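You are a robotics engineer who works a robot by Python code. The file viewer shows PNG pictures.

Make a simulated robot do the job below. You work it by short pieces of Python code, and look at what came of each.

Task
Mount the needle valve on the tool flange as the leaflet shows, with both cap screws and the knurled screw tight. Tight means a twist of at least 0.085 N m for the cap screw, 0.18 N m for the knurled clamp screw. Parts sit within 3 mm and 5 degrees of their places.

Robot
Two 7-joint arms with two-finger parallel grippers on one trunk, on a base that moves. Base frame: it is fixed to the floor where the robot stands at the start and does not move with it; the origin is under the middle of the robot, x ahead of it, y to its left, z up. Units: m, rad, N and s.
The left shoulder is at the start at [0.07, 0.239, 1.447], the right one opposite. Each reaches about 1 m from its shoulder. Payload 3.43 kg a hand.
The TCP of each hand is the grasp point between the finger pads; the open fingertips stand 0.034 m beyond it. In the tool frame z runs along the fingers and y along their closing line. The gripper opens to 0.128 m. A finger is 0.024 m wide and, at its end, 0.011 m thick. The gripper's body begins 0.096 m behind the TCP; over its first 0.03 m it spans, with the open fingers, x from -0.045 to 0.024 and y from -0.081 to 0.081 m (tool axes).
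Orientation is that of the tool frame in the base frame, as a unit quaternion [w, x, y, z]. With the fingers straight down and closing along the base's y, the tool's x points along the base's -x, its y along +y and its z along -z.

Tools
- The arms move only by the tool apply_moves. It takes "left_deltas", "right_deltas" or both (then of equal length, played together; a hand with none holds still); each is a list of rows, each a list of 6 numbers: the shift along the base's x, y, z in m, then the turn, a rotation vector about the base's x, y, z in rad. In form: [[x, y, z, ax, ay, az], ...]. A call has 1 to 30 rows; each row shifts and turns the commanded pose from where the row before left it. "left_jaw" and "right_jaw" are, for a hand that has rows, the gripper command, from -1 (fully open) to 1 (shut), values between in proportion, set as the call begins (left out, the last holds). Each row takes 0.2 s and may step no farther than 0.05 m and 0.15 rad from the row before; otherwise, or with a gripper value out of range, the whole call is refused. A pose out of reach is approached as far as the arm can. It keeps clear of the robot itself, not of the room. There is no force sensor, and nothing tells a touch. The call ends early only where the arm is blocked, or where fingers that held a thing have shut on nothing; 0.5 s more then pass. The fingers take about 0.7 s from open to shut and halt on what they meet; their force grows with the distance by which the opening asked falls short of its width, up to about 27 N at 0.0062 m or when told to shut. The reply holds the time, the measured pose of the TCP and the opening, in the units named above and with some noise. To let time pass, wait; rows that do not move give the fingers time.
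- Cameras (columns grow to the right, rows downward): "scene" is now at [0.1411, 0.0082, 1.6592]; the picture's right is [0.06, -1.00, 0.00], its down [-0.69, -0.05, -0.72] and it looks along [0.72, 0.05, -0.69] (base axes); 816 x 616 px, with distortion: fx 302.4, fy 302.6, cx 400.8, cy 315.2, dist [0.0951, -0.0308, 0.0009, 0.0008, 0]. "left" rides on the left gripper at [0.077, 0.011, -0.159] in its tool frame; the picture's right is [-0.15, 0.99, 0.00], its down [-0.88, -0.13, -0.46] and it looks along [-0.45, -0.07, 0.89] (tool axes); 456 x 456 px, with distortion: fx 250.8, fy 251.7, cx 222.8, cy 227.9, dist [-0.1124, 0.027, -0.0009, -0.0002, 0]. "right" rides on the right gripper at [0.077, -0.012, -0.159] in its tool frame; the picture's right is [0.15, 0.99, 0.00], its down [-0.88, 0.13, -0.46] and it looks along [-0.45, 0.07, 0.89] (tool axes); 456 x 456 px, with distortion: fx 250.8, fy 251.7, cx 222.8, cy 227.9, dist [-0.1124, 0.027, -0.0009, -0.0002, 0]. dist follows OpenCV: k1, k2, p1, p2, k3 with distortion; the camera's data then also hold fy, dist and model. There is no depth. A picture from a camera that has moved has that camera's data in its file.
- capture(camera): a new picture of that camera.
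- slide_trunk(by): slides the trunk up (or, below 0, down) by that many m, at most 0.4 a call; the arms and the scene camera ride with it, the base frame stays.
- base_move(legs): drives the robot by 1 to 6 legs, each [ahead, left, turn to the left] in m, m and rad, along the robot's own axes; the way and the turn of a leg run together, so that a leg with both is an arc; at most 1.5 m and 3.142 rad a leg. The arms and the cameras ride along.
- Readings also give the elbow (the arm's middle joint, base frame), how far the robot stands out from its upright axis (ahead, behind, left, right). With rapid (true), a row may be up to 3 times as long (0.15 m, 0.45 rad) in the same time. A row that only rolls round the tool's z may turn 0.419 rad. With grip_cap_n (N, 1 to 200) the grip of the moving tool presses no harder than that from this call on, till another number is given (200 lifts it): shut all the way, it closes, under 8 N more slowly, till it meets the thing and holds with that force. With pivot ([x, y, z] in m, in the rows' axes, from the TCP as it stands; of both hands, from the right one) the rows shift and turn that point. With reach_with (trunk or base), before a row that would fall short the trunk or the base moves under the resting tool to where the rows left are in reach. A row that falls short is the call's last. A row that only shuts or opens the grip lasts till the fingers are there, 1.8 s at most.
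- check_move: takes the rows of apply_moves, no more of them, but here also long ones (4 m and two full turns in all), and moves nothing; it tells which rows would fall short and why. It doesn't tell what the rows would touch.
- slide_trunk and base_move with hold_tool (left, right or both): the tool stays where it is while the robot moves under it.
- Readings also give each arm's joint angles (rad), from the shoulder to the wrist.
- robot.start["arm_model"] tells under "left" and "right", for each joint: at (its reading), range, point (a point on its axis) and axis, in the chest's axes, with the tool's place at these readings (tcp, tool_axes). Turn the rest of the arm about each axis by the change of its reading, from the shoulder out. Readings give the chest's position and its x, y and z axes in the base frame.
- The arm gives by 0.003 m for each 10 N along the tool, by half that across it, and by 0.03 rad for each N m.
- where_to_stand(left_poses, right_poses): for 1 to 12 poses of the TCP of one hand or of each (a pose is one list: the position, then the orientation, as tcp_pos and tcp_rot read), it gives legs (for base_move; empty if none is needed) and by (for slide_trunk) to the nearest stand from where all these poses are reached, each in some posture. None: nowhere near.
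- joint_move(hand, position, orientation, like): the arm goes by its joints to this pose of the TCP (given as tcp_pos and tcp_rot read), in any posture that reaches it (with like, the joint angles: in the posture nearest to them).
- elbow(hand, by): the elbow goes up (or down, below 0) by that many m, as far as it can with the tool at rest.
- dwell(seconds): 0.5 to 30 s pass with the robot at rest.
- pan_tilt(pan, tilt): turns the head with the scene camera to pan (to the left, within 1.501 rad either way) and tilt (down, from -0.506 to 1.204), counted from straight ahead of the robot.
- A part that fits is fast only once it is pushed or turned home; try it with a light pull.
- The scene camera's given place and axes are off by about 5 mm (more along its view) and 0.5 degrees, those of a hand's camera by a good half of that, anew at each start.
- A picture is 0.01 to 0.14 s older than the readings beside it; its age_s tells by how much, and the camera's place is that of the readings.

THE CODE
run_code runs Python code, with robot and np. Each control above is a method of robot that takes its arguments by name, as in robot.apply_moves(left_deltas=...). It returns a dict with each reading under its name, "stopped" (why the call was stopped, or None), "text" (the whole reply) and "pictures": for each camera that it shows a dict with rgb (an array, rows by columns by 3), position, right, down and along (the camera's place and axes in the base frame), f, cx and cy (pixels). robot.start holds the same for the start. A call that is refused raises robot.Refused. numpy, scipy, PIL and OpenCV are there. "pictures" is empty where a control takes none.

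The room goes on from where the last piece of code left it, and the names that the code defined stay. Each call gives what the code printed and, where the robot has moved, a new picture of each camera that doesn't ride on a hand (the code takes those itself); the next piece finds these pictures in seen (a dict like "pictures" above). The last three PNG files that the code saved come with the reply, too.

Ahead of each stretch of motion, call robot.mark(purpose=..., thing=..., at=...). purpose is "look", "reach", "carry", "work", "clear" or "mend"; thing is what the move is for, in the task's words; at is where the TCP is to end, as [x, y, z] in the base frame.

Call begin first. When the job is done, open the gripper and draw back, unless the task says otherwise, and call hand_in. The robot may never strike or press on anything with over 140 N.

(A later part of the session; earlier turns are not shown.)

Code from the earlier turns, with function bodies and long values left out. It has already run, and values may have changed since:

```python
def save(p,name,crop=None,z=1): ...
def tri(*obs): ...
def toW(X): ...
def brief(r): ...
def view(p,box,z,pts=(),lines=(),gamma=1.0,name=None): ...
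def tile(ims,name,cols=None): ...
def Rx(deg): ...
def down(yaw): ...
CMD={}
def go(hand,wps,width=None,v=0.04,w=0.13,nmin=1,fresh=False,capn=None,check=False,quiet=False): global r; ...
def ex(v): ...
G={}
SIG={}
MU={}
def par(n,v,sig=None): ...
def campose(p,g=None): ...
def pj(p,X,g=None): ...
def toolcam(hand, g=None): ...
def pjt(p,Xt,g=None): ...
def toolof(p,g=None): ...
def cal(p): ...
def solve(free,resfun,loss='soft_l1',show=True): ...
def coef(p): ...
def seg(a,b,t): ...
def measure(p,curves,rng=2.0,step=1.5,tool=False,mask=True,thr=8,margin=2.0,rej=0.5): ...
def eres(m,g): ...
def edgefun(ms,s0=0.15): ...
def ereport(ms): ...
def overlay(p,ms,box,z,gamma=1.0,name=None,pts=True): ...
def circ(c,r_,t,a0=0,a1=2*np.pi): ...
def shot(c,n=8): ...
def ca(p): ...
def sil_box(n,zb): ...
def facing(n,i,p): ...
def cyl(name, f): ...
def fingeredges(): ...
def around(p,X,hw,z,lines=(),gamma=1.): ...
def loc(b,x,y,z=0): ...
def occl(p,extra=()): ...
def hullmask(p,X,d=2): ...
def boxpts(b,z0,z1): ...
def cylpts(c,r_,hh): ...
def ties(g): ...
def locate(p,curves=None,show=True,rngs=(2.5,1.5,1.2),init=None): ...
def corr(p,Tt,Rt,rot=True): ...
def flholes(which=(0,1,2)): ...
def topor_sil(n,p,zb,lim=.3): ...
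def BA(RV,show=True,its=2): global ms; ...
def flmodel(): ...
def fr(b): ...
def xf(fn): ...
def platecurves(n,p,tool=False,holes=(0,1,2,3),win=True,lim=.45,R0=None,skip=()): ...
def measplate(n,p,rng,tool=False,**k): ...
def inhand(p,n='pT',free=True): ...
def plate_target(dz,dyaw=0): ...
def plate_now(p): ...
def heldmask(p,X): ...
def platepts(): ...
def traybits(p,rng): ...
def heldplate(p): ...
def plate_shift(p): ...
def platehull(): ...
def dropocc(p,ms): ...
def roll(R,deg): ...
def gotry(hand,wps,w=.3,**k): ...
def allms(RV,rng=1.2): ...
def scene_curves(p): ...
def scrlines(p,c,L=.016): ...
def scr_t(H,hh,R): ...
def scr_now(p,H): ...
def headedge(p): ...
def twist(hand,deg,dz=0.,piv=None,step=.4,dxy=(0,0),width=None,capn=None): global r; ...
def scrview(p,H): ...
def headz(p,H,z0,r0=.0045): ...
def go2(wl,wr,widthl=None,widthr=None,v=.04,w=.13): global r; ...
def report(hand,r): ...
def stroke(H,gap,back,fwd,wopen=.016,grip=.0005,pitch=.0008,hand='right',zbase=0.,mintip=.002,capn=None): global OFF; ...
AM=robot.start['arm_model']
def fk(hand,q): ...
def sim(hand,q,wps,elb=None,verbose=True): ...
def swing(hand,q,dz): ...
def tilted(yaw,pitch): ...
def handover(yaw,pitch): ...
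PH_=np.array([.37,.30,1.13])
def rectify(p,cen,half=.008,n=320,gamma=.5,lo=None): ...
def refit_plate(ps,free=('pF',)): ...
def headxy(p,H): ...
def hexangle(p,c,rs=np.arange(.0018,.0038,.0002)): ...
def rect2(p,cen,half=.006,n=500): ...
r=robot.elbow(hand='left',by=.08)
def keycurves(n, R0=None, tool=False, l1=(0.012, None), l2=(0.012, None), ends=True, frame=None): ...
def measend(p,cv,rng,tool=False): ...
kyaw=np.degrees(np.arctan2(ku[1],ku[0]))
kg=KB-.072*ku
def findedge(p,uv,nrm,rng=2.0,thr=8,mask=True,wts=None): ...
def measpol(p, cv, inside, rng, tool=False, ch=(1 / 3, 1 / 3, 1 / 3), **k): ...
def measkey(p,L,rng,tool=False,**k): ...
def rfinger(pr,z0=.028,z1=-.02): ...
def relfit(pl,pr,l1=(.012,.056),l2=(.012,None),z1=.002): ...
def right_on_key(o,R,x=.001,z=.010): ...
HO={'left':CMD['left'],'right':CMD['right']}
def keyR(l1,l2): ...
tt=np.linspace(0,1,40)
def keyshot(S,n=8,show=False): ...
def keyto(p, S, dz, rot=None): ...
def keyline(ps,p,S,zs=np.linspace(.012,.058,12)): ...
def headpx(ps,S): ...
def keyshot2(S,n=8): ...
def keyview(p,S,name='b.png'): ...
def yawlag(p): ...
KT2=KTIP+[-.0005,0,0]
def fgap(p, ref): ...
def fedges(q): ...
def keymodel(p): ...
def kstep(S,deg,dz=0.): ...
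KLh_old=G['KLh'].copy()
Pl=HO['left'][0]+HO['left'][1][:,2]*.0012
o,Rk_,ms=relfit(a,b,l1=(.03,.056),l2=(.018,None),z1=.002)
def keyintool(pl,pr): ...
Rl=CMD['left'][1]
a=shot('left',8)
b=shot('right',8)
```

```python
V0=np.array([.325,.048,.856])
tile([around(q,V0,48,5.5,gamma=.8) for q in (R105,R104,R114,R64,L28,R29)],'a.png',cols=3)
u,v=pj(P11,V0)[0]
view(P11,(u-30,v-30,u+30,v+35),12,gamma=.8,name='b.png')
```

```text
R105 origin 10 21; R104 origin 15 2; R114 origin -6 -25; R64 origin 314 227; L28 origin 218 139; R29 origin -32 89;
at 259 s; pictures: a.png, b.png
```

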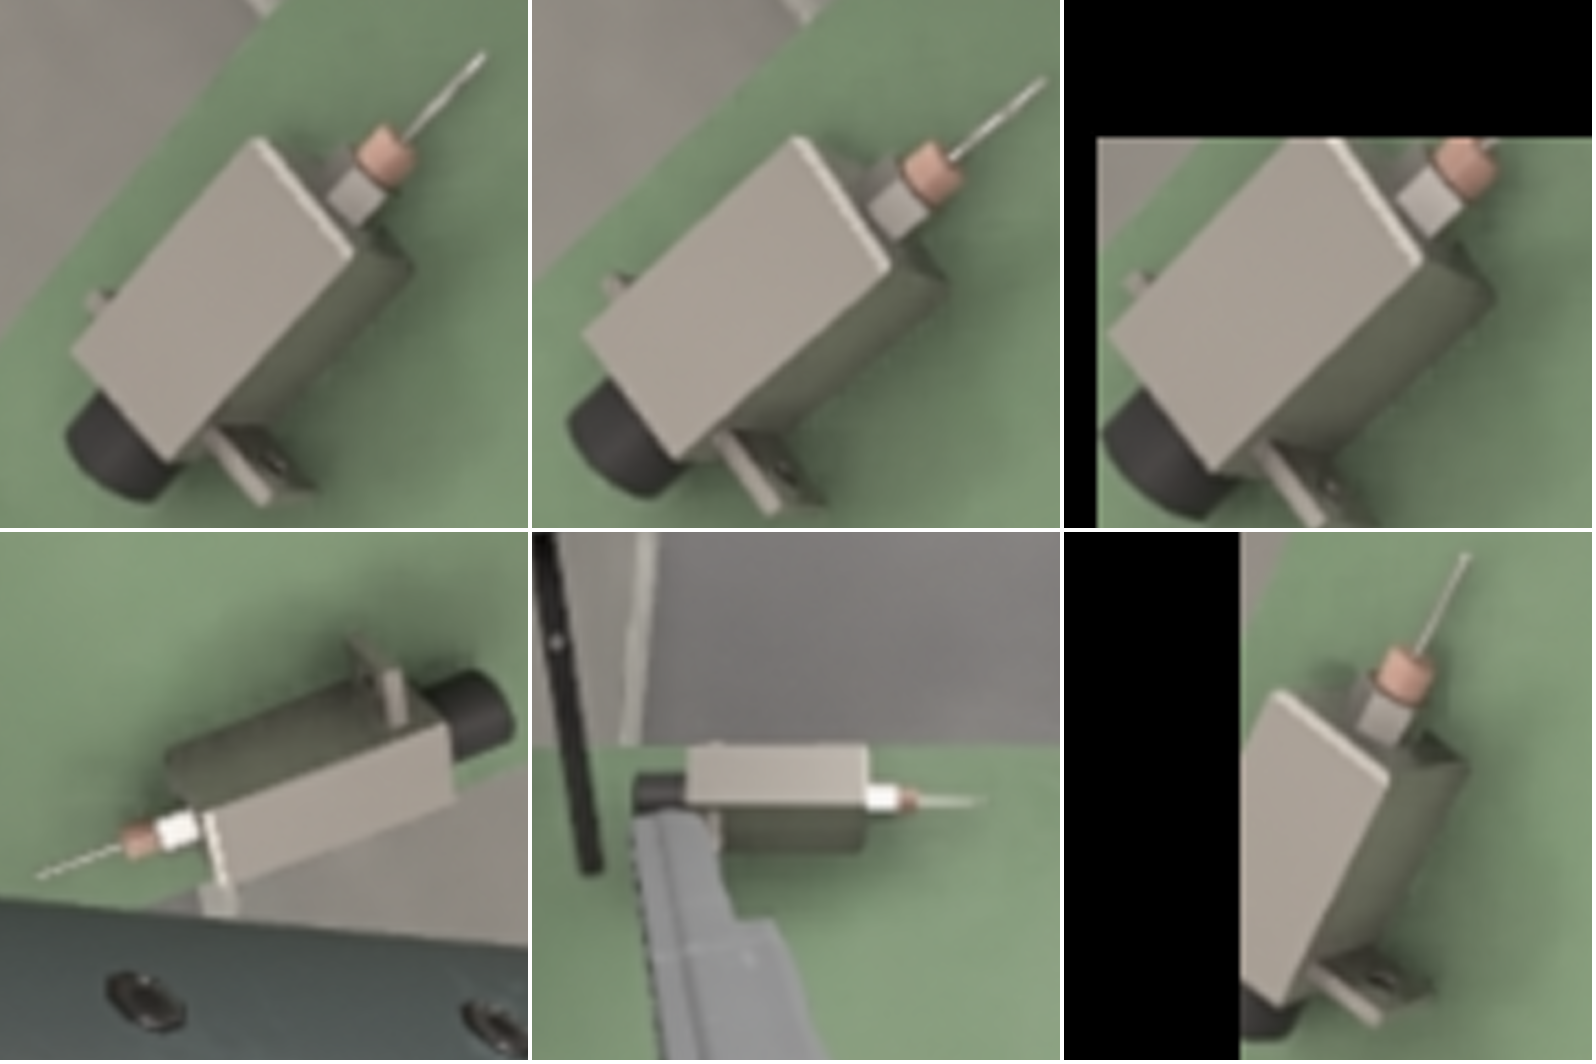

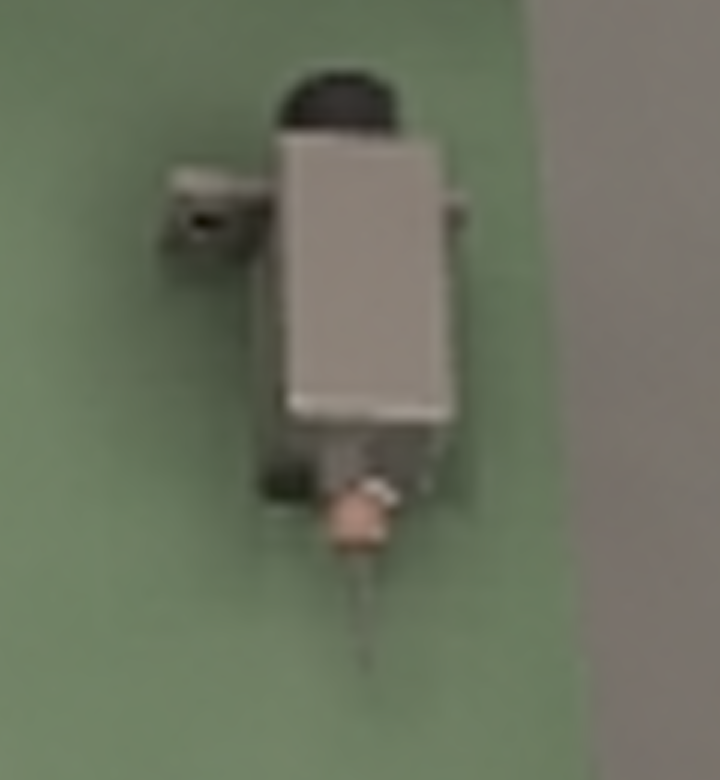

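```python
ORG={'R105':(10,21),'R64':(314,227),'L28':(218,139),'R29':(-32,89)}
def ob(n,x,y): return (cal(globals()[n]),(ORG[n][0]+x/5.5-.5,ORG[n][1]+y/5.5-.5))
PT=dict(A=[('R105',69,351),('R64',456,266),('L28',157,214)],B=[('R105',167,461),('R64',444,190),('L28',154,271),('R29',217,473)],
C=[('R105',354,253),('R64',204,283),('L28',336,270),('R29',327,243)],D=[('R105',259,136),('R64',222,353),('L28',334,213),('R29',217,158)],
tip=[('R105',485,54),('R64',37,344),('L28',453,269),('R29',403,20)],lugc=[('R105',262,505),('R64',402,136),('R29',314,494)],lugn=[('R105',279,490),('R64',383,142),('R29',323,477)],
rootc=[('R105',205,436),('R64',408,190)],hole=[('R105',274,462),('R29',319,449)],Cb=[('R105',414,266),('R64',165,222),('R29',404,233)])
VP={}
for k,v_ in PT.items(): X,e=tri(*[ob(*a) for a in v_]); VP[k]=X; print(k,np.round(X*1e3,1),e)
```

```text
A [374.   37.  874.8] [[0.0, 0.6], [-0.6, 1.1], [-0.4, 0.4]]
B [373.4  68.9 874. ] [[0.0, -0.1], [-0.6, 0.7], [-0.3, 0.4], [-0.3, 0.4]]
C [298.   67.6 873.8] [[-0.2, -0.3], [-0.7, 0.5], [-0.3, 0.4], [-0.4, 0.7]]
D [298.3  36.8 874.4] [[-0.2, -0.0], [-0.8, 0.7], [-0.3, 0.7], [-0.8, 0.4]]
tip [246.9  50.8 856.9] [[-0.5, -0.5], [-0.8, 0.2], [-0.2, 0.2], [-0.2, 0.8]]
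lugc [366.8  88.4 864.9] [[-0.6, 0.2], [-1.0, -0.2], [-0.4, 0.3]]
lugn [360.9  88.3 864.3] [[-1.0, 0.2], [-1.3, -0.2], [-0.2, 0.4]]
rootc [366.1  67.9 866.2] [[-0.8, 0.5], [-0.9, -0.0]]
hole [359.   80.9 857.1] [[-0.0, -0.0], [0.0, 0.0]]
Cb [300.3  65.9 840. ] [[-0.4, 0.1], [-0.5, -0.1], [-0.2, 0.1]]
at 259 s; pictures: none, as the robot has not moved
```

```python
print(kg,kyaw,AM['left']['range'],AM['right']['range'])
Rkd=down(kyaw+180); kgT=np.array([kg[0],kg[1],.8748])
wl=[(PH_+[-.012,.09,-.025],handover(-72,42)[0]),(kgT+[0,0,.15],Rkd),(kgT+[0,0,.06],Rkd),(kgT,Rkd)]
ql=sim('left',r['left_joint angles'],wl)
wr=[(CMD['right'][0]-.05*CMD['right'][1][:,2],CMD['right'][1]),([.375,.14,1.21],Rx(18)@down(5)),([.33,.052,1.02],down(0)),([.33,.052,.878],down(0))]
qr=sim('right',r['right_joint angles'],wr)
for n in('L12','L13','L14','L15'):
    q=globals()[n]; print(n,np.round(toolof(q)[0],4),q['cmd'][0] if q.get('cmd') else None)
```

```text
[0.3442 0.4913 0.8414] -41.3306268436 [[-1.15192, 2.96706], [-0.40143, 2.56563], [-2.56563, 2.56563], [0.03491, 2.51327], [-2.86234, 2.86234], [-2.00713, 2.00713], [-3.00197, 3.00197]] [[-1.15192, 2.96706], [-0.40143, 2.56563], [-2.56563, 2.56563], [0.03491, 2.51327], [-2.86234, 2.86234], [-2.00713, 2.00713], [-3.00197, 3.00197]]
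[ 1.7   0.89 -1.74  1.66 -1.07  0.87 -0.67] elbow [0.04 0.75 1.3 ] wrist [0.31 0.54 1.28] ymax 0.75 margin 0.83 leaf 0.146 err 0.0
[ 1.87  0.69 -2.1   1.55 -1.32  1.25  0.03] elbow [0.09 0.69 1.36] wrist [0.34 0.49 1.26] ymax 0.75 margin 0.47 leaf 0.132 err 0.0
[ 1.73  0.67 -2.14  1.51 -1.4   1.12  0.04] elbow [0.1  0.68 1.31] wrist [0.34 0.49 1.17] ymax 0.69 margin 0.43 leaf 0.123 err 0.0
[ 1.64  0.64 -2.15  1.45 -1.44  1.04  0.04] elbow [0.11 0.67 1.28] wrist [0.34 0.49 1.11] ymax 0.68 margin 0.41 leaf 0.081 err 0.0
[ 1.81  0.28 -1.57  1.07  2.17 -1.42  0.64] elbow [ 0.16 -0.13  1.37] wrist [0.41 0.09 1.43] ymax -0.13 margin 0.58 leaf 0.328 err 0.0
[ 1.89  0.39 -1.69  1.29  2.04 -1.41  0.81] elbow [ 0.14 -0.18  1.4 ] wrist [0.37 0.07 1.43] ymax -0.13 margin 0.58 leaf 0.368 err 0.0
[ 1.78  0.48 -1.94  1.59  1.75 -1.3   1.05] elbow [ 0.14 -0.21  1.34] wrist [0.33 0.05 1.26] ymax -0.18 margin 0.6 leaf 0.357 err 0.0
[ 1.57  0.44 -2.02  1.5   1.6  -1.12  1.06] elbow [ 0.15 -0.2   1.26] wrist [0.33 0.05 1.11] ymax -0.2 margin 0.55 leaf 0.361 err 0.0
L12 [0.3464 0.4911 0.8748] [0.3424 0.4919 0.8742]
L13 [0.3463 0.4911 0.8748] [0.3412 0.4914 0.8727]
L14 [0.345  0.4905 0.8751] [0.3417 0.4914 0.8747]
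L15 [0.3458 0.4902 0.9929] [0.3447 0.4914 0.9947]
at 259 s; pictures: none, as the robot has not moved
```

```python
robot.mark(purpose='clear',thing='hex key',at=list(toW(wr[0][0])))
go('right',[(None,None)],width=.03)
go('right',[wr[0]],v=.03)
print(r['left_gripper_width'])
assert r['left_gripper_width']>.003
robot.mark(purpose='carry',thing='hex key back to its place',at=list(toW(kgT)))
go2(wl[:2]+[(kgT+[-.002,0,.05],Rkd)],wr[1:3]+[([.328,.052,.965],down(0))],widthr=.06,v=.035)
brief(r)
a=shot('left',8); b=shot('right',8)
sim('left',r['left_joint angles'],[(kgT,Rkd)])
save(a,'a.png',z=2); save(b,'b.png',z=2)
```

```text
right t=259.6 stop=None T=[0.3864 0.2318 1.1842] err_mm=[ 2.44  0.43 -0.97] rot_mrad=[-2.1  0.9 -5.2] w=0.0302 q=[1.765, 0.271, -1.597, 1.152, 2.135, -1.332, 0.688] elb=[ 0.17 -0.13  1.36]
right t=260.7 stop=None T=[0.3915 0.2087 1.2276] err_mm=[ 2.67  1.99 -0.85] rot_mrad=[-1.7  2.4 -4.8] w=0.0302 q=[1.806, 0.288, -1.559, 1.101, 2.155, -1.422, 0.663] elb=[ 0.16 -0.13  1.37]
0.0046
left t=264.6 stop=None T=[0.3462 0.4924 0.9228] err_mm=[ 4.07  1.11 -1.96] rot_mrad=[ 4.9 -0.4  2.3] w=0.0046 q=[1.733, 0.661, -2.157, 1.518, -1.408, 1.098, 0.059] elb=[0.1  0.68 1.31]
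right t=264.6 stop=None T=[0.3308 0.0535 0.9632] err_mm=[ 2.77  1.47 -1.77] rot_mrad=[ 4.4 -2.8  3.6] w=0.0603 q=[1.703, 0.482, -1.969, 1.602, 1.679, -1.223, 1.08] elb=[ 0.14 -0.22  1.31]
t 264.6 stopped None out [0.739, 0.299, 0.569, 0.494] base [-0.3202  0.1952] 0.0002 chest z 1.2712
  left [0.3465 0.4912 0.9232] w 0.0046 q [1.733, 0.661, -2.157, 1.518, -1.408, 1.098, 0.059] elbow [0.102  0.6774 1.3116]
  right [0.3295 0.0532 0.9633] w 0.0603 q [1.703, 0.482, -1.969, 1.602, 1.679, -1.223, 1.08] elbow [ 0.1433 -0.2156  1.3092]
shot L31
shot R121
[ 1.64  0.64 -2.17  1.45 -1.43  1.03  0.03] elbow [0.11 0.67 1.28] wrist [0.34 0.49 1.11] ymax 0.68 margin 0.4 leaf 0.082 err 0.0
at 265 s; pictures: scene, a.png, b.png
```

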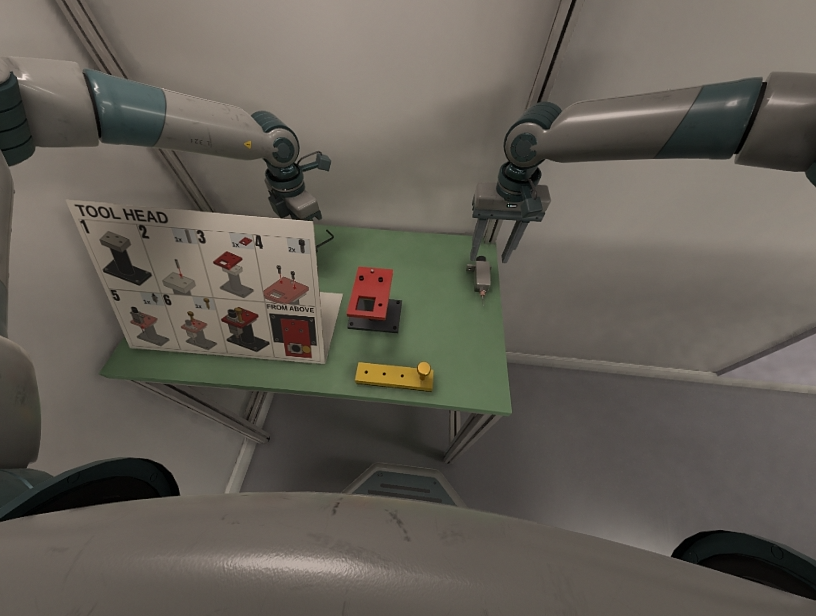

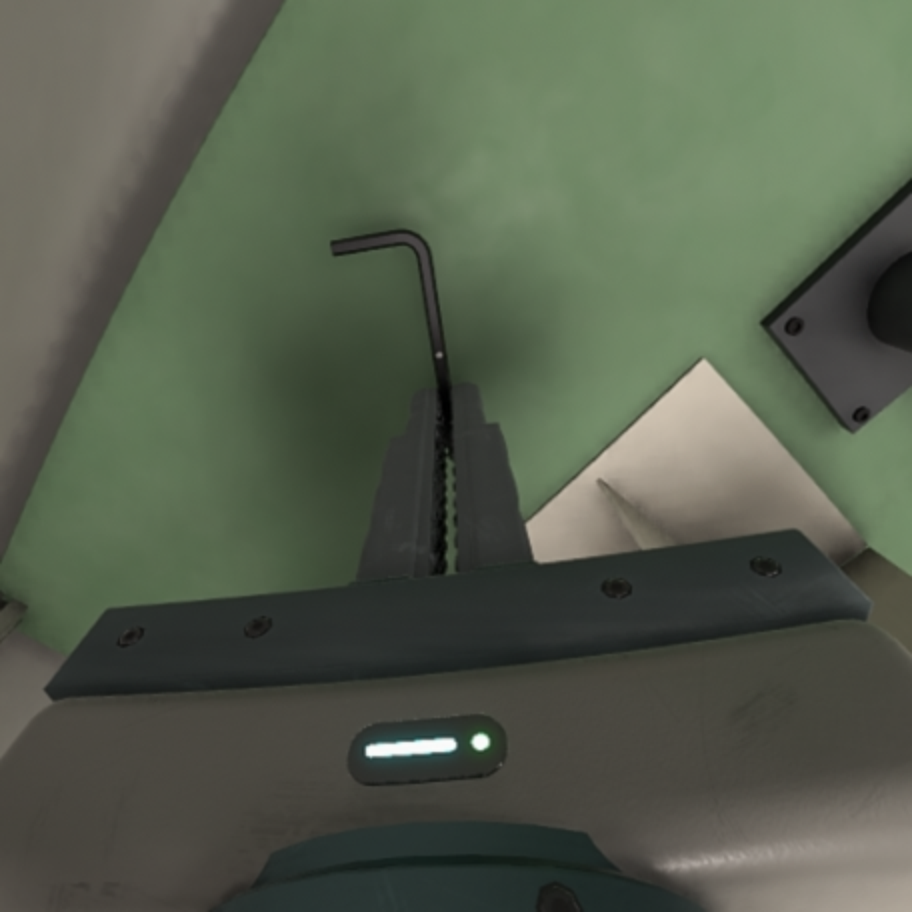

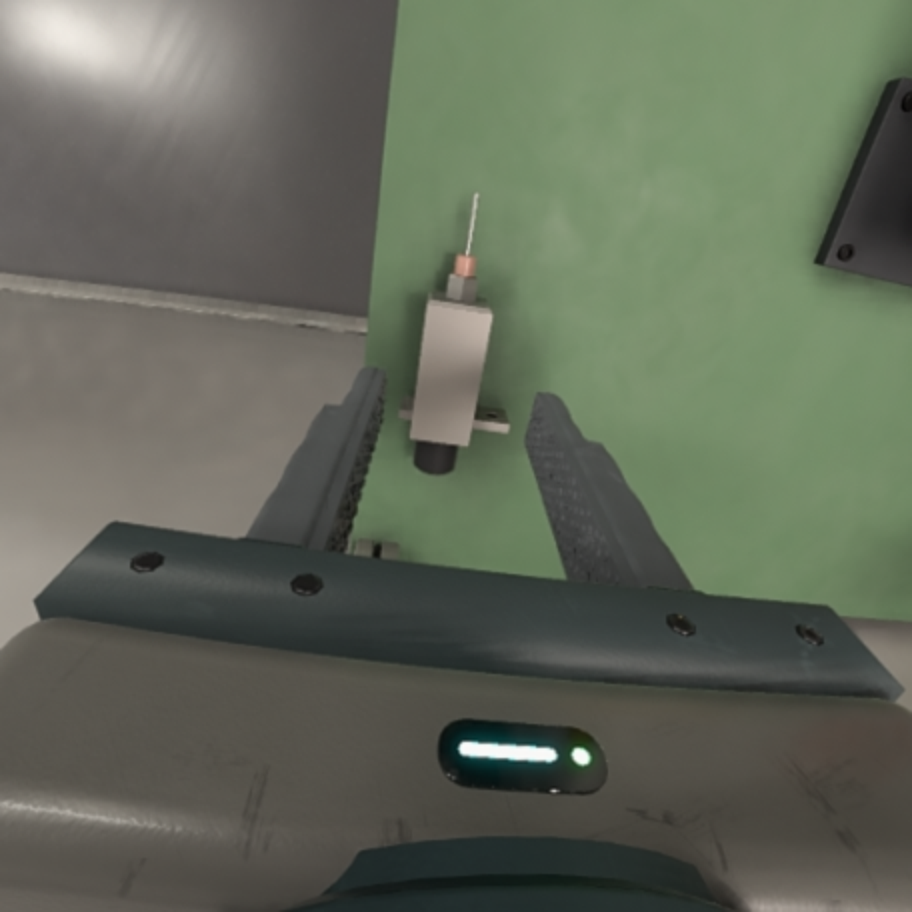

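```python
go('left',[([kg[0]-.002,kg[1],.8762],None)],v=.016)
a=shot('left',6); print(toolof(a)[0]); 
if toolof(a)[0][2]<.8762:
    robot.mark(purpose='clear',thing='hex key',at=list(toW(kgT+[0,0,.15])))
    go('left',[(None,None)],width=.022)
a2=shot('left',6)
tile([view(q,(100,60,456,300),2,gamma=.7) for q in(L12,a,a2)],'a.png',cols=2)
```

```text
left t=266.1 stop=None T=[0.3457 0.4935 0.8754] err_mm=[ 3.53  2.19 -0.75] rot_mrad=[5.4 0.4 1.8] w=0.0046 q=[1.649, 0.644, -2.162, 1.473, -1.447, 1.038, 0.056] elb=[0.11 0.67 1.28]
shot L32
[0.3456 0.4926 0.8755]
left t=266.6 stop=None T=[0.344  0.4932 0.8753] err_mm=[ 1.85  1.95 -0.91] rot_mrad=[4.1 0.9 2.6] w=0.0216 q=[1.649, 0.644, -2.162, 1.475, -1.447, 1.038, 0.056] elb=[0.11 0.67 1.28]
shot L33
at 267 s; pictures: scene, a.png
```

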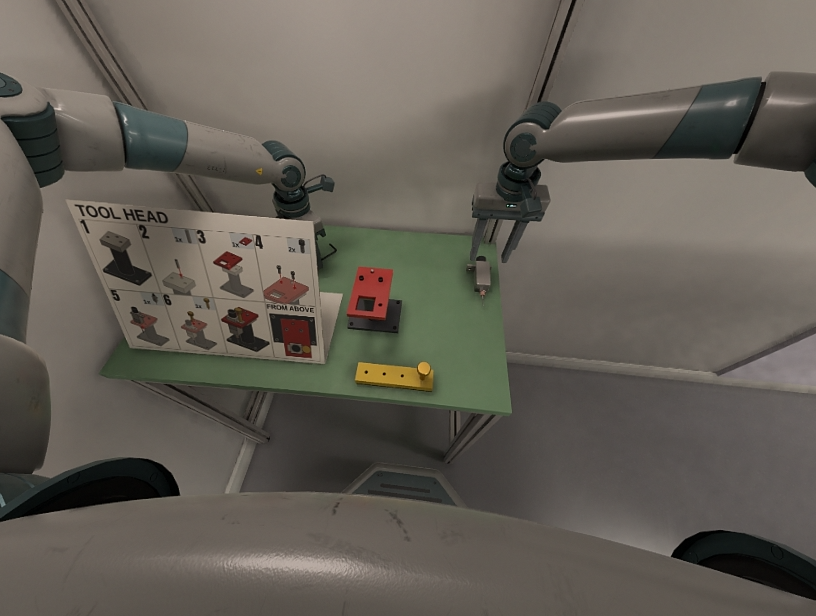

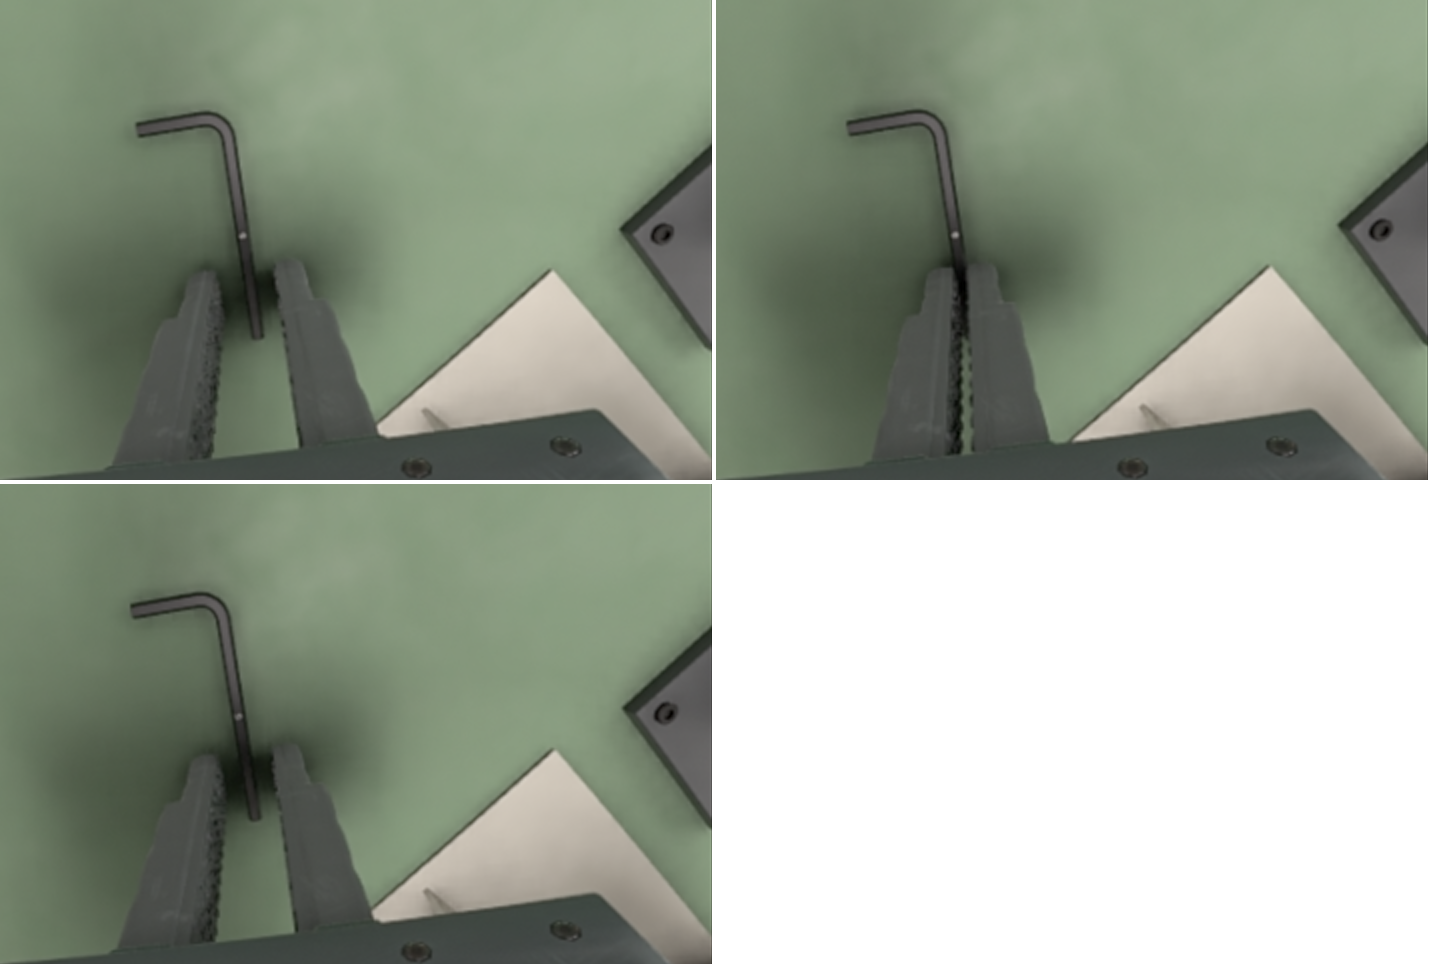

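```python
par('VD',[.016,.016,.077,.008,.005,.036,.023,.009,.012,.02,.002],[.002,.002,.003,.002,.002,.003,.003,.003,.002,.003,.001])
def vboxes(g):
    hx,hy,L,lt,th,ll,ls,lw,cr,chh,cf=g['VD']
    return [(np.array([-hx,-hy,-L+cf]),np.array([hx,hy,0])),(np.array([-lw,-ll,-lt-th]),np.array([lw,ls,-lt]))]
def vedges(g):
    hx,hy,L,lt,th,ll,ls,lw,cr,chh,cf=g['VD']; E={}
    for a in(1,-1):
        A='+-'[a<0]
        for b in(1,-1): E['v_l'+A+'+-'[b<0]]=([a*hx,b*hy,0],[a*hx,b*hy,-L+cf])
        for nm,z in(('t',0),('b',-L+cf)):
            E[f'v_{nm}x{A}']=([a*hx,-hy,z],[a*hx,hy,z]); E[f'v_{nm}y{A}']=([-hx,a*hy,z],[hx,a*hy,z])
        for nm,z in(('T',-lt),('B',-lt-th)):
            E[f'v_L{nm}x{A}']=([a*lw,-hy,z],[a*lw,-ll,z]); E[f'v_S{nm}x{A}']=([a*lw,hy,z],[a*lw,ls,z])
        E['v_Lz'+A]=([a*lw,-ll,-lt],[a*lw,-ll,-lt-th]); E['v_Sz'+A]=([a*lw,ls,-lt],[a*lw,ls,-lt-th])
    for nm,z in(('T',-lt),('B',-lt-th)):
        E[f'v_L{nm}y']=([-lw,-ll,z],[lw,-ll,z]); E[f'v_S{nm}y']=([-lw,ls,z],[lw,ls,z])
    return E
def hitbox(X,c,lo,hi):
    d=c-X; d[np.abs(d)<1e-9]=1e-9; t1=(lo-X)/d; t2=(hi-X)/d; tn=np.minimum(t1,t2).max(1); tf=np.maximum(t1,t2).min(1); return (tf>np.maximum(tn,0))&(tn<1)
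def fingerboxes(w,m=.0015):
    B=[]
    for sg in(1,-1):
        for (hw,th,z0,z1) in((.012,.012,-.002,.034),(.014,.019,-.1,0.)):
            y=sorted([sg*(w/2-m*.3),sg*(w/2+th+m)]); B.append((np.array([-hw-m,y[0],z0]),np.array([hw+m,y[1],z1+m])))
    B.append((np.array([-.047,-.083,-.16]),np.array([.026,.083,-.094]))); return B
def valvemeas(p,fr,rng,tool=False,hands=(),skip=(),cap=True,thr=6):
    # fr(g)->(origin,R) of the valve in F (or in the tool frame); hands: list of (T,R,w) in the same frame
    cam=lambda g:(toolcam(p['cam'],g)[0] if tool else campose(p,g)[0])
    cu=[]
    for n in vedges(G):
        def fn(g,t,p,n=n):
            o,R=fr(g); a,b=vedges(g)[n]; return o+seg(np.array(a,float),np.array(b,float),t)@R.T
        cu.append((n,fn))
    if cap:
        for sg in(1,-1):
            def fn(g,t,p,sg=sg):
                o,R=fr(g); c=(cam(g)-o)@R; a=np.arctan2(c[1],c[0])+sg*np.arccos(g['VD'][8]/np.hypot(c[0],c[1])); e=g['VD'][8]*np.array([np.cos(a),np.sin(a),0]); return o+seg(e,e+[0,0,g['VD'][9]],t)@R.T
            cu.append(('v_c'+'+-'[sg<0],fn))
        def fn(g,t,p):
            o,R=fr(g); c=(cam(g)-o)@R; a=np.arctan2(c[1],c[0])+(np.pi if c[2]>g['VD'][9] else 0); return o+circ([0,0,g['VD'][9]],g['VD'][8],t,a-1.2,a+1.2)@R.T
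        cu.append(('v_ct',fn))
    o,R=fr(G); cw=cam(G); c=(cw-o)@R; cr,chh=G['VD'][8:10]; out=[]
    def vis(Xw,name):
        X=(Xw-o)@R; h_=np.zeros(len(X),bool)
        for i,(lo,hi) in enumerate(vboxes(G)):
            own=(name[2] in 'ltb') if i==0 else (name[2] in 'LS'); m=-1e-4 if own else .001
            if i==0 and not own: m=-1e-4
            h_|=hitbox(X,c,lo-m,hi+m)
        if name[2]!='c':
            S=X[:,None]+np.linspace(.001,.12,120)[None,:,None]*((c-X)/np.linalg.norm(c-X,axis=1)[:,None])[:,None]; rr_=np.hypot(S[...,0],S[...,1])
            h_|=((rr_<cr+.001)&(S[...,2]>0)&(S[...,2]<chh+.001)).any(1)|((rr_<.009)&(S[...,2]<-G['VD'][2])&(S[...,2]>-G['VD'][2]-.024)).any(1)
        for T,Rm,w in hands:
            for lo,hi in fingerboxes(w): h_|=hitbox((Xw-T)@Rm,(cw-T)@Rm,lo,hi)
        return ~h_
    for name,fn in cu:
        if name in skip: continue
        ts=np.linspace(0,1,60); v_=vis(fn(G,ts,p),name); idx=np.flatnonzero(np.diff(np.r_[0,v_,0])).reshape(-1,2)
        for a,b in idx:
            if b-a<4: continue
            out+=measure(p,[(name,lambda g,t,p,fn=fn,a=ts[a],b=ts[b-1]:fn(g,a+t*(b-a),p))],rng=rng,tool=tool,mask=False,margin=1.2,step=1.2,thr=thr)
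    # drop edges that run too close to another visible edge
    P_=pjt if tool else pj; U=[P_(p,m['fn'](G,m['t'],p)) for m in out]; keep=[]
    for i,m in enumerate(out):
        oth=[U[j] for j in range(len(out)) if j!=i]
        dmin=np.linalg.norm(U[i][:,None]-np.concatenate(oth)[None],axis=2).min(1) if oth else np.full(len(U[i]),9)
        k=dmin>2.6
        if k.sum()>=3:
            for a in('t','e','n'): m[a]=m[a][k]
            keep.append(m)
    return keep
def vlines(p,fr,tool=False):
    o,R=fr(G); P_=pjt if tool else pj
    return [P_(p,o+seg(np.array(a,float),np.array(b,float),np.linspace(0,1,6))@R.T) for a,b in vedges(G).values()]+[P_(p,o+circ([0,0,G['VD'][9]],G['VD'][8],tt)@R.T)]
RV0=np.array([[0,0,1.],[0,-1,0],[1,0,0]]).T
par('V0',[.3742,.0528,.857,0,0,.012],[.003,.003,.002,.003,.003,.03])
fV0=lambda g:(g['V0'][:3],ex(g['V0'][3:])@RV0)
VS=[R121,R105,R104,R64,R29,R102]
locate(R121)
def own(p): T,Rm=toolof(p); return (T,Rm,p['w'])
for rng in(2.5,1.5,1.2):
    ms=sum([valvemeas(q,fV0,rng,hands=[own(q)]) for q in VS],[]); ms2=sum([q.get('ms',[]) for q in VS],[])
    for k in range(2):
        solve(['V0','VD']+['v_'+q['name'] for q in VS],edgefun(ms+ms2),show=(rng==1.2 and k==1))
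        for m in ms: m['w']=1/np.sqrt(1+np.mean(eres(m,G)**2)/.3**2)
ereport(ms)
ims=[]
for q in VS:
    u,v=pj(q,[.345,.055,.856])[0]; hw=60 if q is R121 else 45; ims.append(view(q,(u-hw,v-hw,u+hw,v+hw),260/hw,lines=vlines(q,fV0),gamma=.8))
tile(ims,'a.png',cols=3)
```

```text
R121: bp_rs(63) -0.01/0.08  br(77) -0.01/0.10  
v [ 0.41 -0.2   0.52 -0.26  0.24  0.42]
R121 tcp [330.72  53.77 962.57] tip [330.82  53.94 928.57] +- [0.94 0.24 0.43] tilt [0.17 0.3 ] yaw 0.16 vs cmd [ 2.72  1.77 -2.43]
V0 [374.87  52.37 856.73   5.46  -8.96  10.31] +- [0.18 0.15 0.29 2.24 2.01 1.16]
VD [16.   16.56 78.17  6.47  5.48 35.99 23.    5.49 12.5  22.19  1.87] +- [0.09 0.04 0.95 0.13 0.09 3.   3.   0.15 0.04 0.11 0.95]
v_R121 [ 0.59 -1.4  -0.47 -3.39  0.46 -0.8 ] +- [0.48 0.43 0.3  1.54 1.5  1.11]
v_R105 [-1.07 -0.1   0.59 -0.08  3.65 -3.49] +- [0.2  0.27 0.21 0.89 0.43 0.4 ]
v_R104 [-0.98  0.24 -0.42  3.08  3.39  0.03] +- [0.18 0.26 0.21 0.84 0.41 0.37]
v_R64 [-0.03  0.39  0.86 -2.57 -2.41 -1.18] +- [0.15 0.17 0.11 0.58 0.43 0.38]
v_R29 [-0.07  1.56 -0.61  7.37  0.68  1.53] +- [0.2  0.29 0.17 0.86 0.47 0.39]
v_R102 [-0.68 -0.15  0.24  1.34  0.13 -0.57] +- [0.17 0.26 0.21 0.84 0.42 0.35]

R121: v_l++(45) -0.11/0.09  v_l+-(45) -0.12/0.12  v_tx+(14) +0.02/0.08  v_bx+(23) +0.14/0.14  v_LTx+(10) +0.17/0.07  v_LBx+(10) +0.19/0.08  v_bx-(3) +0.34/0.05  v_LBx-(5) +0.27/0.41  v_c+(6) -0.09/0.10  v_c-(6) -0.21/0.04  v_ct(15) +0.05/0.19  
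R105: v_l++(39) +0.05/0.06  v_l+-(36) -0.02/0.05  v_tx+(14) +0.01/0.09  v_bx+(21) -0.14/0.09  v_LTx+(10) -0.05/0.10  v_LBx+(10) -0.01/0.07  v_l--(8) -0.05/0.07  v_bx-(6) +0.35/0.13  v_by-(4) -0.83/0.12  v_LBx-(6) -0.38/0.15  v_c+(5) +0.01/0.01  v_c-(3) +0.12/0.01  v_ct(15) -0.10/0.15  
R104: v_l++(41) +0.06/0.06  v_l+-(39) -0.00/0.08  v_tx+(15) -0.02/0.08  v_bx+(20) -0.10/0.05  v_by+(5) +1.00/0.09  v_LTx+(10) +0.01/0.09  v_LBx+(10) +0.00/0.08  v_l--(6) -0.10/0.18  v_bx-(4) +0.39/0.03  v_by-(4) -0.73/0.09  v_LBx-(4) -0.03/0.72  v_c+(5) -0.01/0.02  v_c-(4) +0.09/0.02  v_ct(16) -0.08/0.15  
R64: v_l++(22) +0.25/0.09  v_l+-(34) +0.05/0.05  v_tx+(4) +0.04/0.25  v_bx+(3) -0.10/0.09  v_LTx+(4) -0.09/0.03  v_LBx+(4) +0.04/0.05  v_l--(29) -0.15/0.10  v_c+(6) +0.10/0.05  v_c-(5) +0.10/0.10  v_ct(10) +0.19/0.17  
R29: v_l+-(32) +0.02/0.08  v_bx+(17) -0.38/0.04  v_LTx+(7) -0.42/0.07  v_LBx+(8) -0.44/0.05  v_l--(9) +0.02/0.11  v_bx-(5) +0.25/0.04  v_by-(4) -1.01/0.09  v_LBx-(3) -0.17/0.17  v_ct(3) -0.41/0.09  
R102: v_l++(15) -0.04/0.06  v_l+-(42) -0.01/0.07  v_tx+(19) +0.04/0.09  v_bx+(10) +0.02/0.06  v_LTx+(12) +0.06/0.10  v_LBx+(11) +0.05/0.08  v_l--(5) -0.23/0.08  v_ty-(3) -0.37/0.13  v_bx-(4) +0.30/0.13  v_by-(4) -0.69/0.06  v_c+(6) -0.00/0.04  v_c-(5) +0.04/0.11  v_ct(18) +0.02/0.17
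at 267 s; pictures: a.png
```

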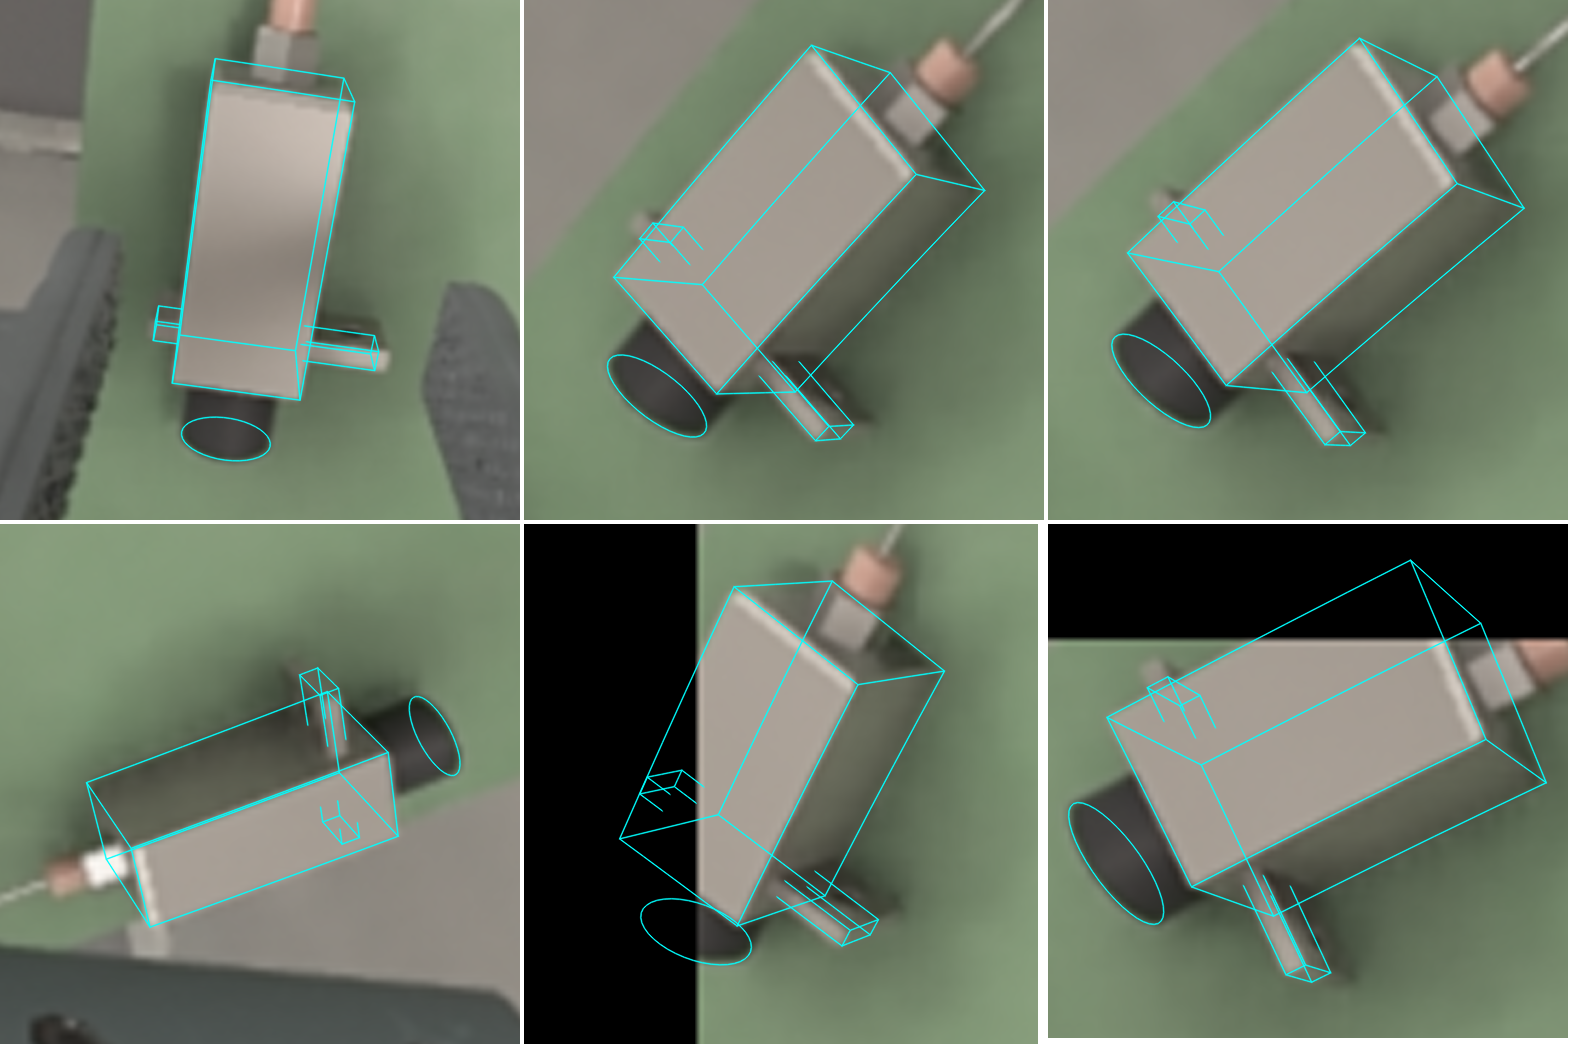

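```python
par('VD',[.016,.0163,.077,.007,.0052,.038,.025,.011,.0125,.022,.002],[.002,.002,.003,.002,.002,.003,.003,.003,.002,.003,.0001])
BSK=[n for n in vedges(G) if n[2]=='b']
for q in VS: locate(q,show=False)
for rng in(2.,1.5,1.2):
    ms=sum([valvemeas(q,fV0,rng,hands=[own(q)],skip=BSK,thr=4) for q in VS],[]); ms2=sum([q.get('ms',[]) for q in VS],[])
    for k in range(2):
        solve(['V0','VD']+['v_'+q['name'] for q in VS],edgefun(ms+ms2),show=False)
        for m in ms: m['w']=1/np.sqrt(1+np.mean(eres(m,G)**2)/.3**2)
ereport(ms); print(np.round(G['V0']*1e3,2),np.round(G['VD']*1e3,2))
ims=[]
for q in VS:
    u,v=pj(q,[.345,.055,.856])[0]; hw=60 if q is R121 else 45; ims.append(view(q,(u-hw,v-hw,u+hw,v+hw),260/hw,lines=vlines(q,fV0),gamma=.8))
tile(ims,'a.png',cols=3); print(toolof(R121)[0]-R121['cmd'][0])
```

```text
R121 tcp [330.72  53.77 962.57] tip [330.82  53.94 928.57] +- [0.94 0.24 0.43] tilt [0.17 0.3 ] yaw 0.16 vs cmd [ 2.72  1.77 -2.43]
R105 tcp [ 202.83  287.77 1080.4 ] tip [ 203.12  287.59 1046.4 ] +- [0.11 0.19 0.23] tilt [ 0.48 -0.3 ] yaw 46.39 vs cmd [0.96 0.26 0.21]
R104 tcp [ 203.19  287.73 1080.13] tip [ 203.32  287.58 1046.13] +- [0.09 0.18 0.21] tilt [ 0.21 -0.25] yaw 51.88 vs cmd [ 1.44  0.11 -0.06]
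R64 tcp [ 182.54  317.54 1032.27] tip [182.75 317.6  998.27] +- [0.07 0.08 0.15] tilt [0.36 0.1 ] yaw -122.81 vs cmd [ 0.26  0.74 -0.  ]
R29 tcp [ 148.48  295.47 1046.71] tip [ 148.28  295.26 1012.71] +- [0.09 0.1  0.12] tilt [-0.33 -0.35] yaw 34.91 vs cmd [-1.52  0.47  1.71]
R102 tcp [ 203.04  287.97 1080.03] tip [ 203.    287.82 1046.03] +- [0.09 0.18 0.21] tilt [-0.06 -0.25] yaw 63.51 vs cmd [ 1.55  0.17 -0.15]

R121: v_l++(41) -0.02/0.08  v_l+-(44) +0.06/0.10  v_tx+(14) +0.14/0.08  v_LTx+(10) +0.08/0.08  v_LBx+(10) +0.06/0.08  v_LBx-(5) +0.19/0.39  v_c+(6) +0.09/0.09  v_c-(6) -0.08/0.03  v_ct(15) +0.08/0.16  
R105: v_l++(40) +0.00/0.07  v_l+-(36) -0.03/0.05  v_tx+(14) -0.04/0.08  v_LTx+(10) -0.01/0.10  v_LBx+(9) +0.03/0.07  v_l--(16) +0.04/0.12  v_LBx-(4) -0.25/0.25  v_c+(5) -0.05/0.01  v_c-(3) +0.09/0.01  v_ct(15) -0.11/0.14  
R104: v_l++(41) +0.00/0.06  v_l+-(38) -0.02/0.08  v_tx+(15) -0.06/0.07  v_LTx+(8) +0.04/0.07  v_LBx+(10) +0.04/0.08  v_l--(21) -0.03/0.16  v_LBx-(3) -0.28/0.11  v_c+(5) -0.05/0.02  v_c-(4) +0.08/0.02  v_ct(16) -0.09/0.13  
R64: v_l++(22) +0.12/0.08  v_l+-(34) -0.08/0.05  v_tx+(4) +0.03/0.23  v_LTx+(4) -0.06/0.04  v_LBx+(4) +0.07/0.04  v_l--(29) -0.05/0.09  v_c+(6) +0.01/0.04  v_c-(5) +0.01/0.09  v_ct(10) +0.16/0.15  
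R29: v_l+-(32) +0.00/0.07  v_LTx+(7) -0.39/0.07  v_LBx+(8) -0.41/0.04  v_l--(13) +0.05/0.17  v_LBx-(3) -0.02/0.17  v_ct(3) -0.47/0.09  
R102: v_l++(15) -0.07/0.06  v_l+-(41) -0.00/0.08  v_tx+(19) +0.01/0.08  v_LTx+(9) +0.07/0.06  v_LBx+(11) +0.09/0.09  v_l--(17) -0.12/0.13  v_ty-(3) -0.31/0.11  v_c+(6) -0.06/0.04  v_c-(5) +0.01/0.11  v_ct(18) +0.02/0.15  
[374.93  52.22 856.65   1.41   0.53   5.58] [16.34 16.54 77.01  6.19  5.53 37.95 25.    5.28 12.52 22.53  2.  ]
[ 0.0027  0.0019 -0.0023]
at 267 s; pictures: a.png
```

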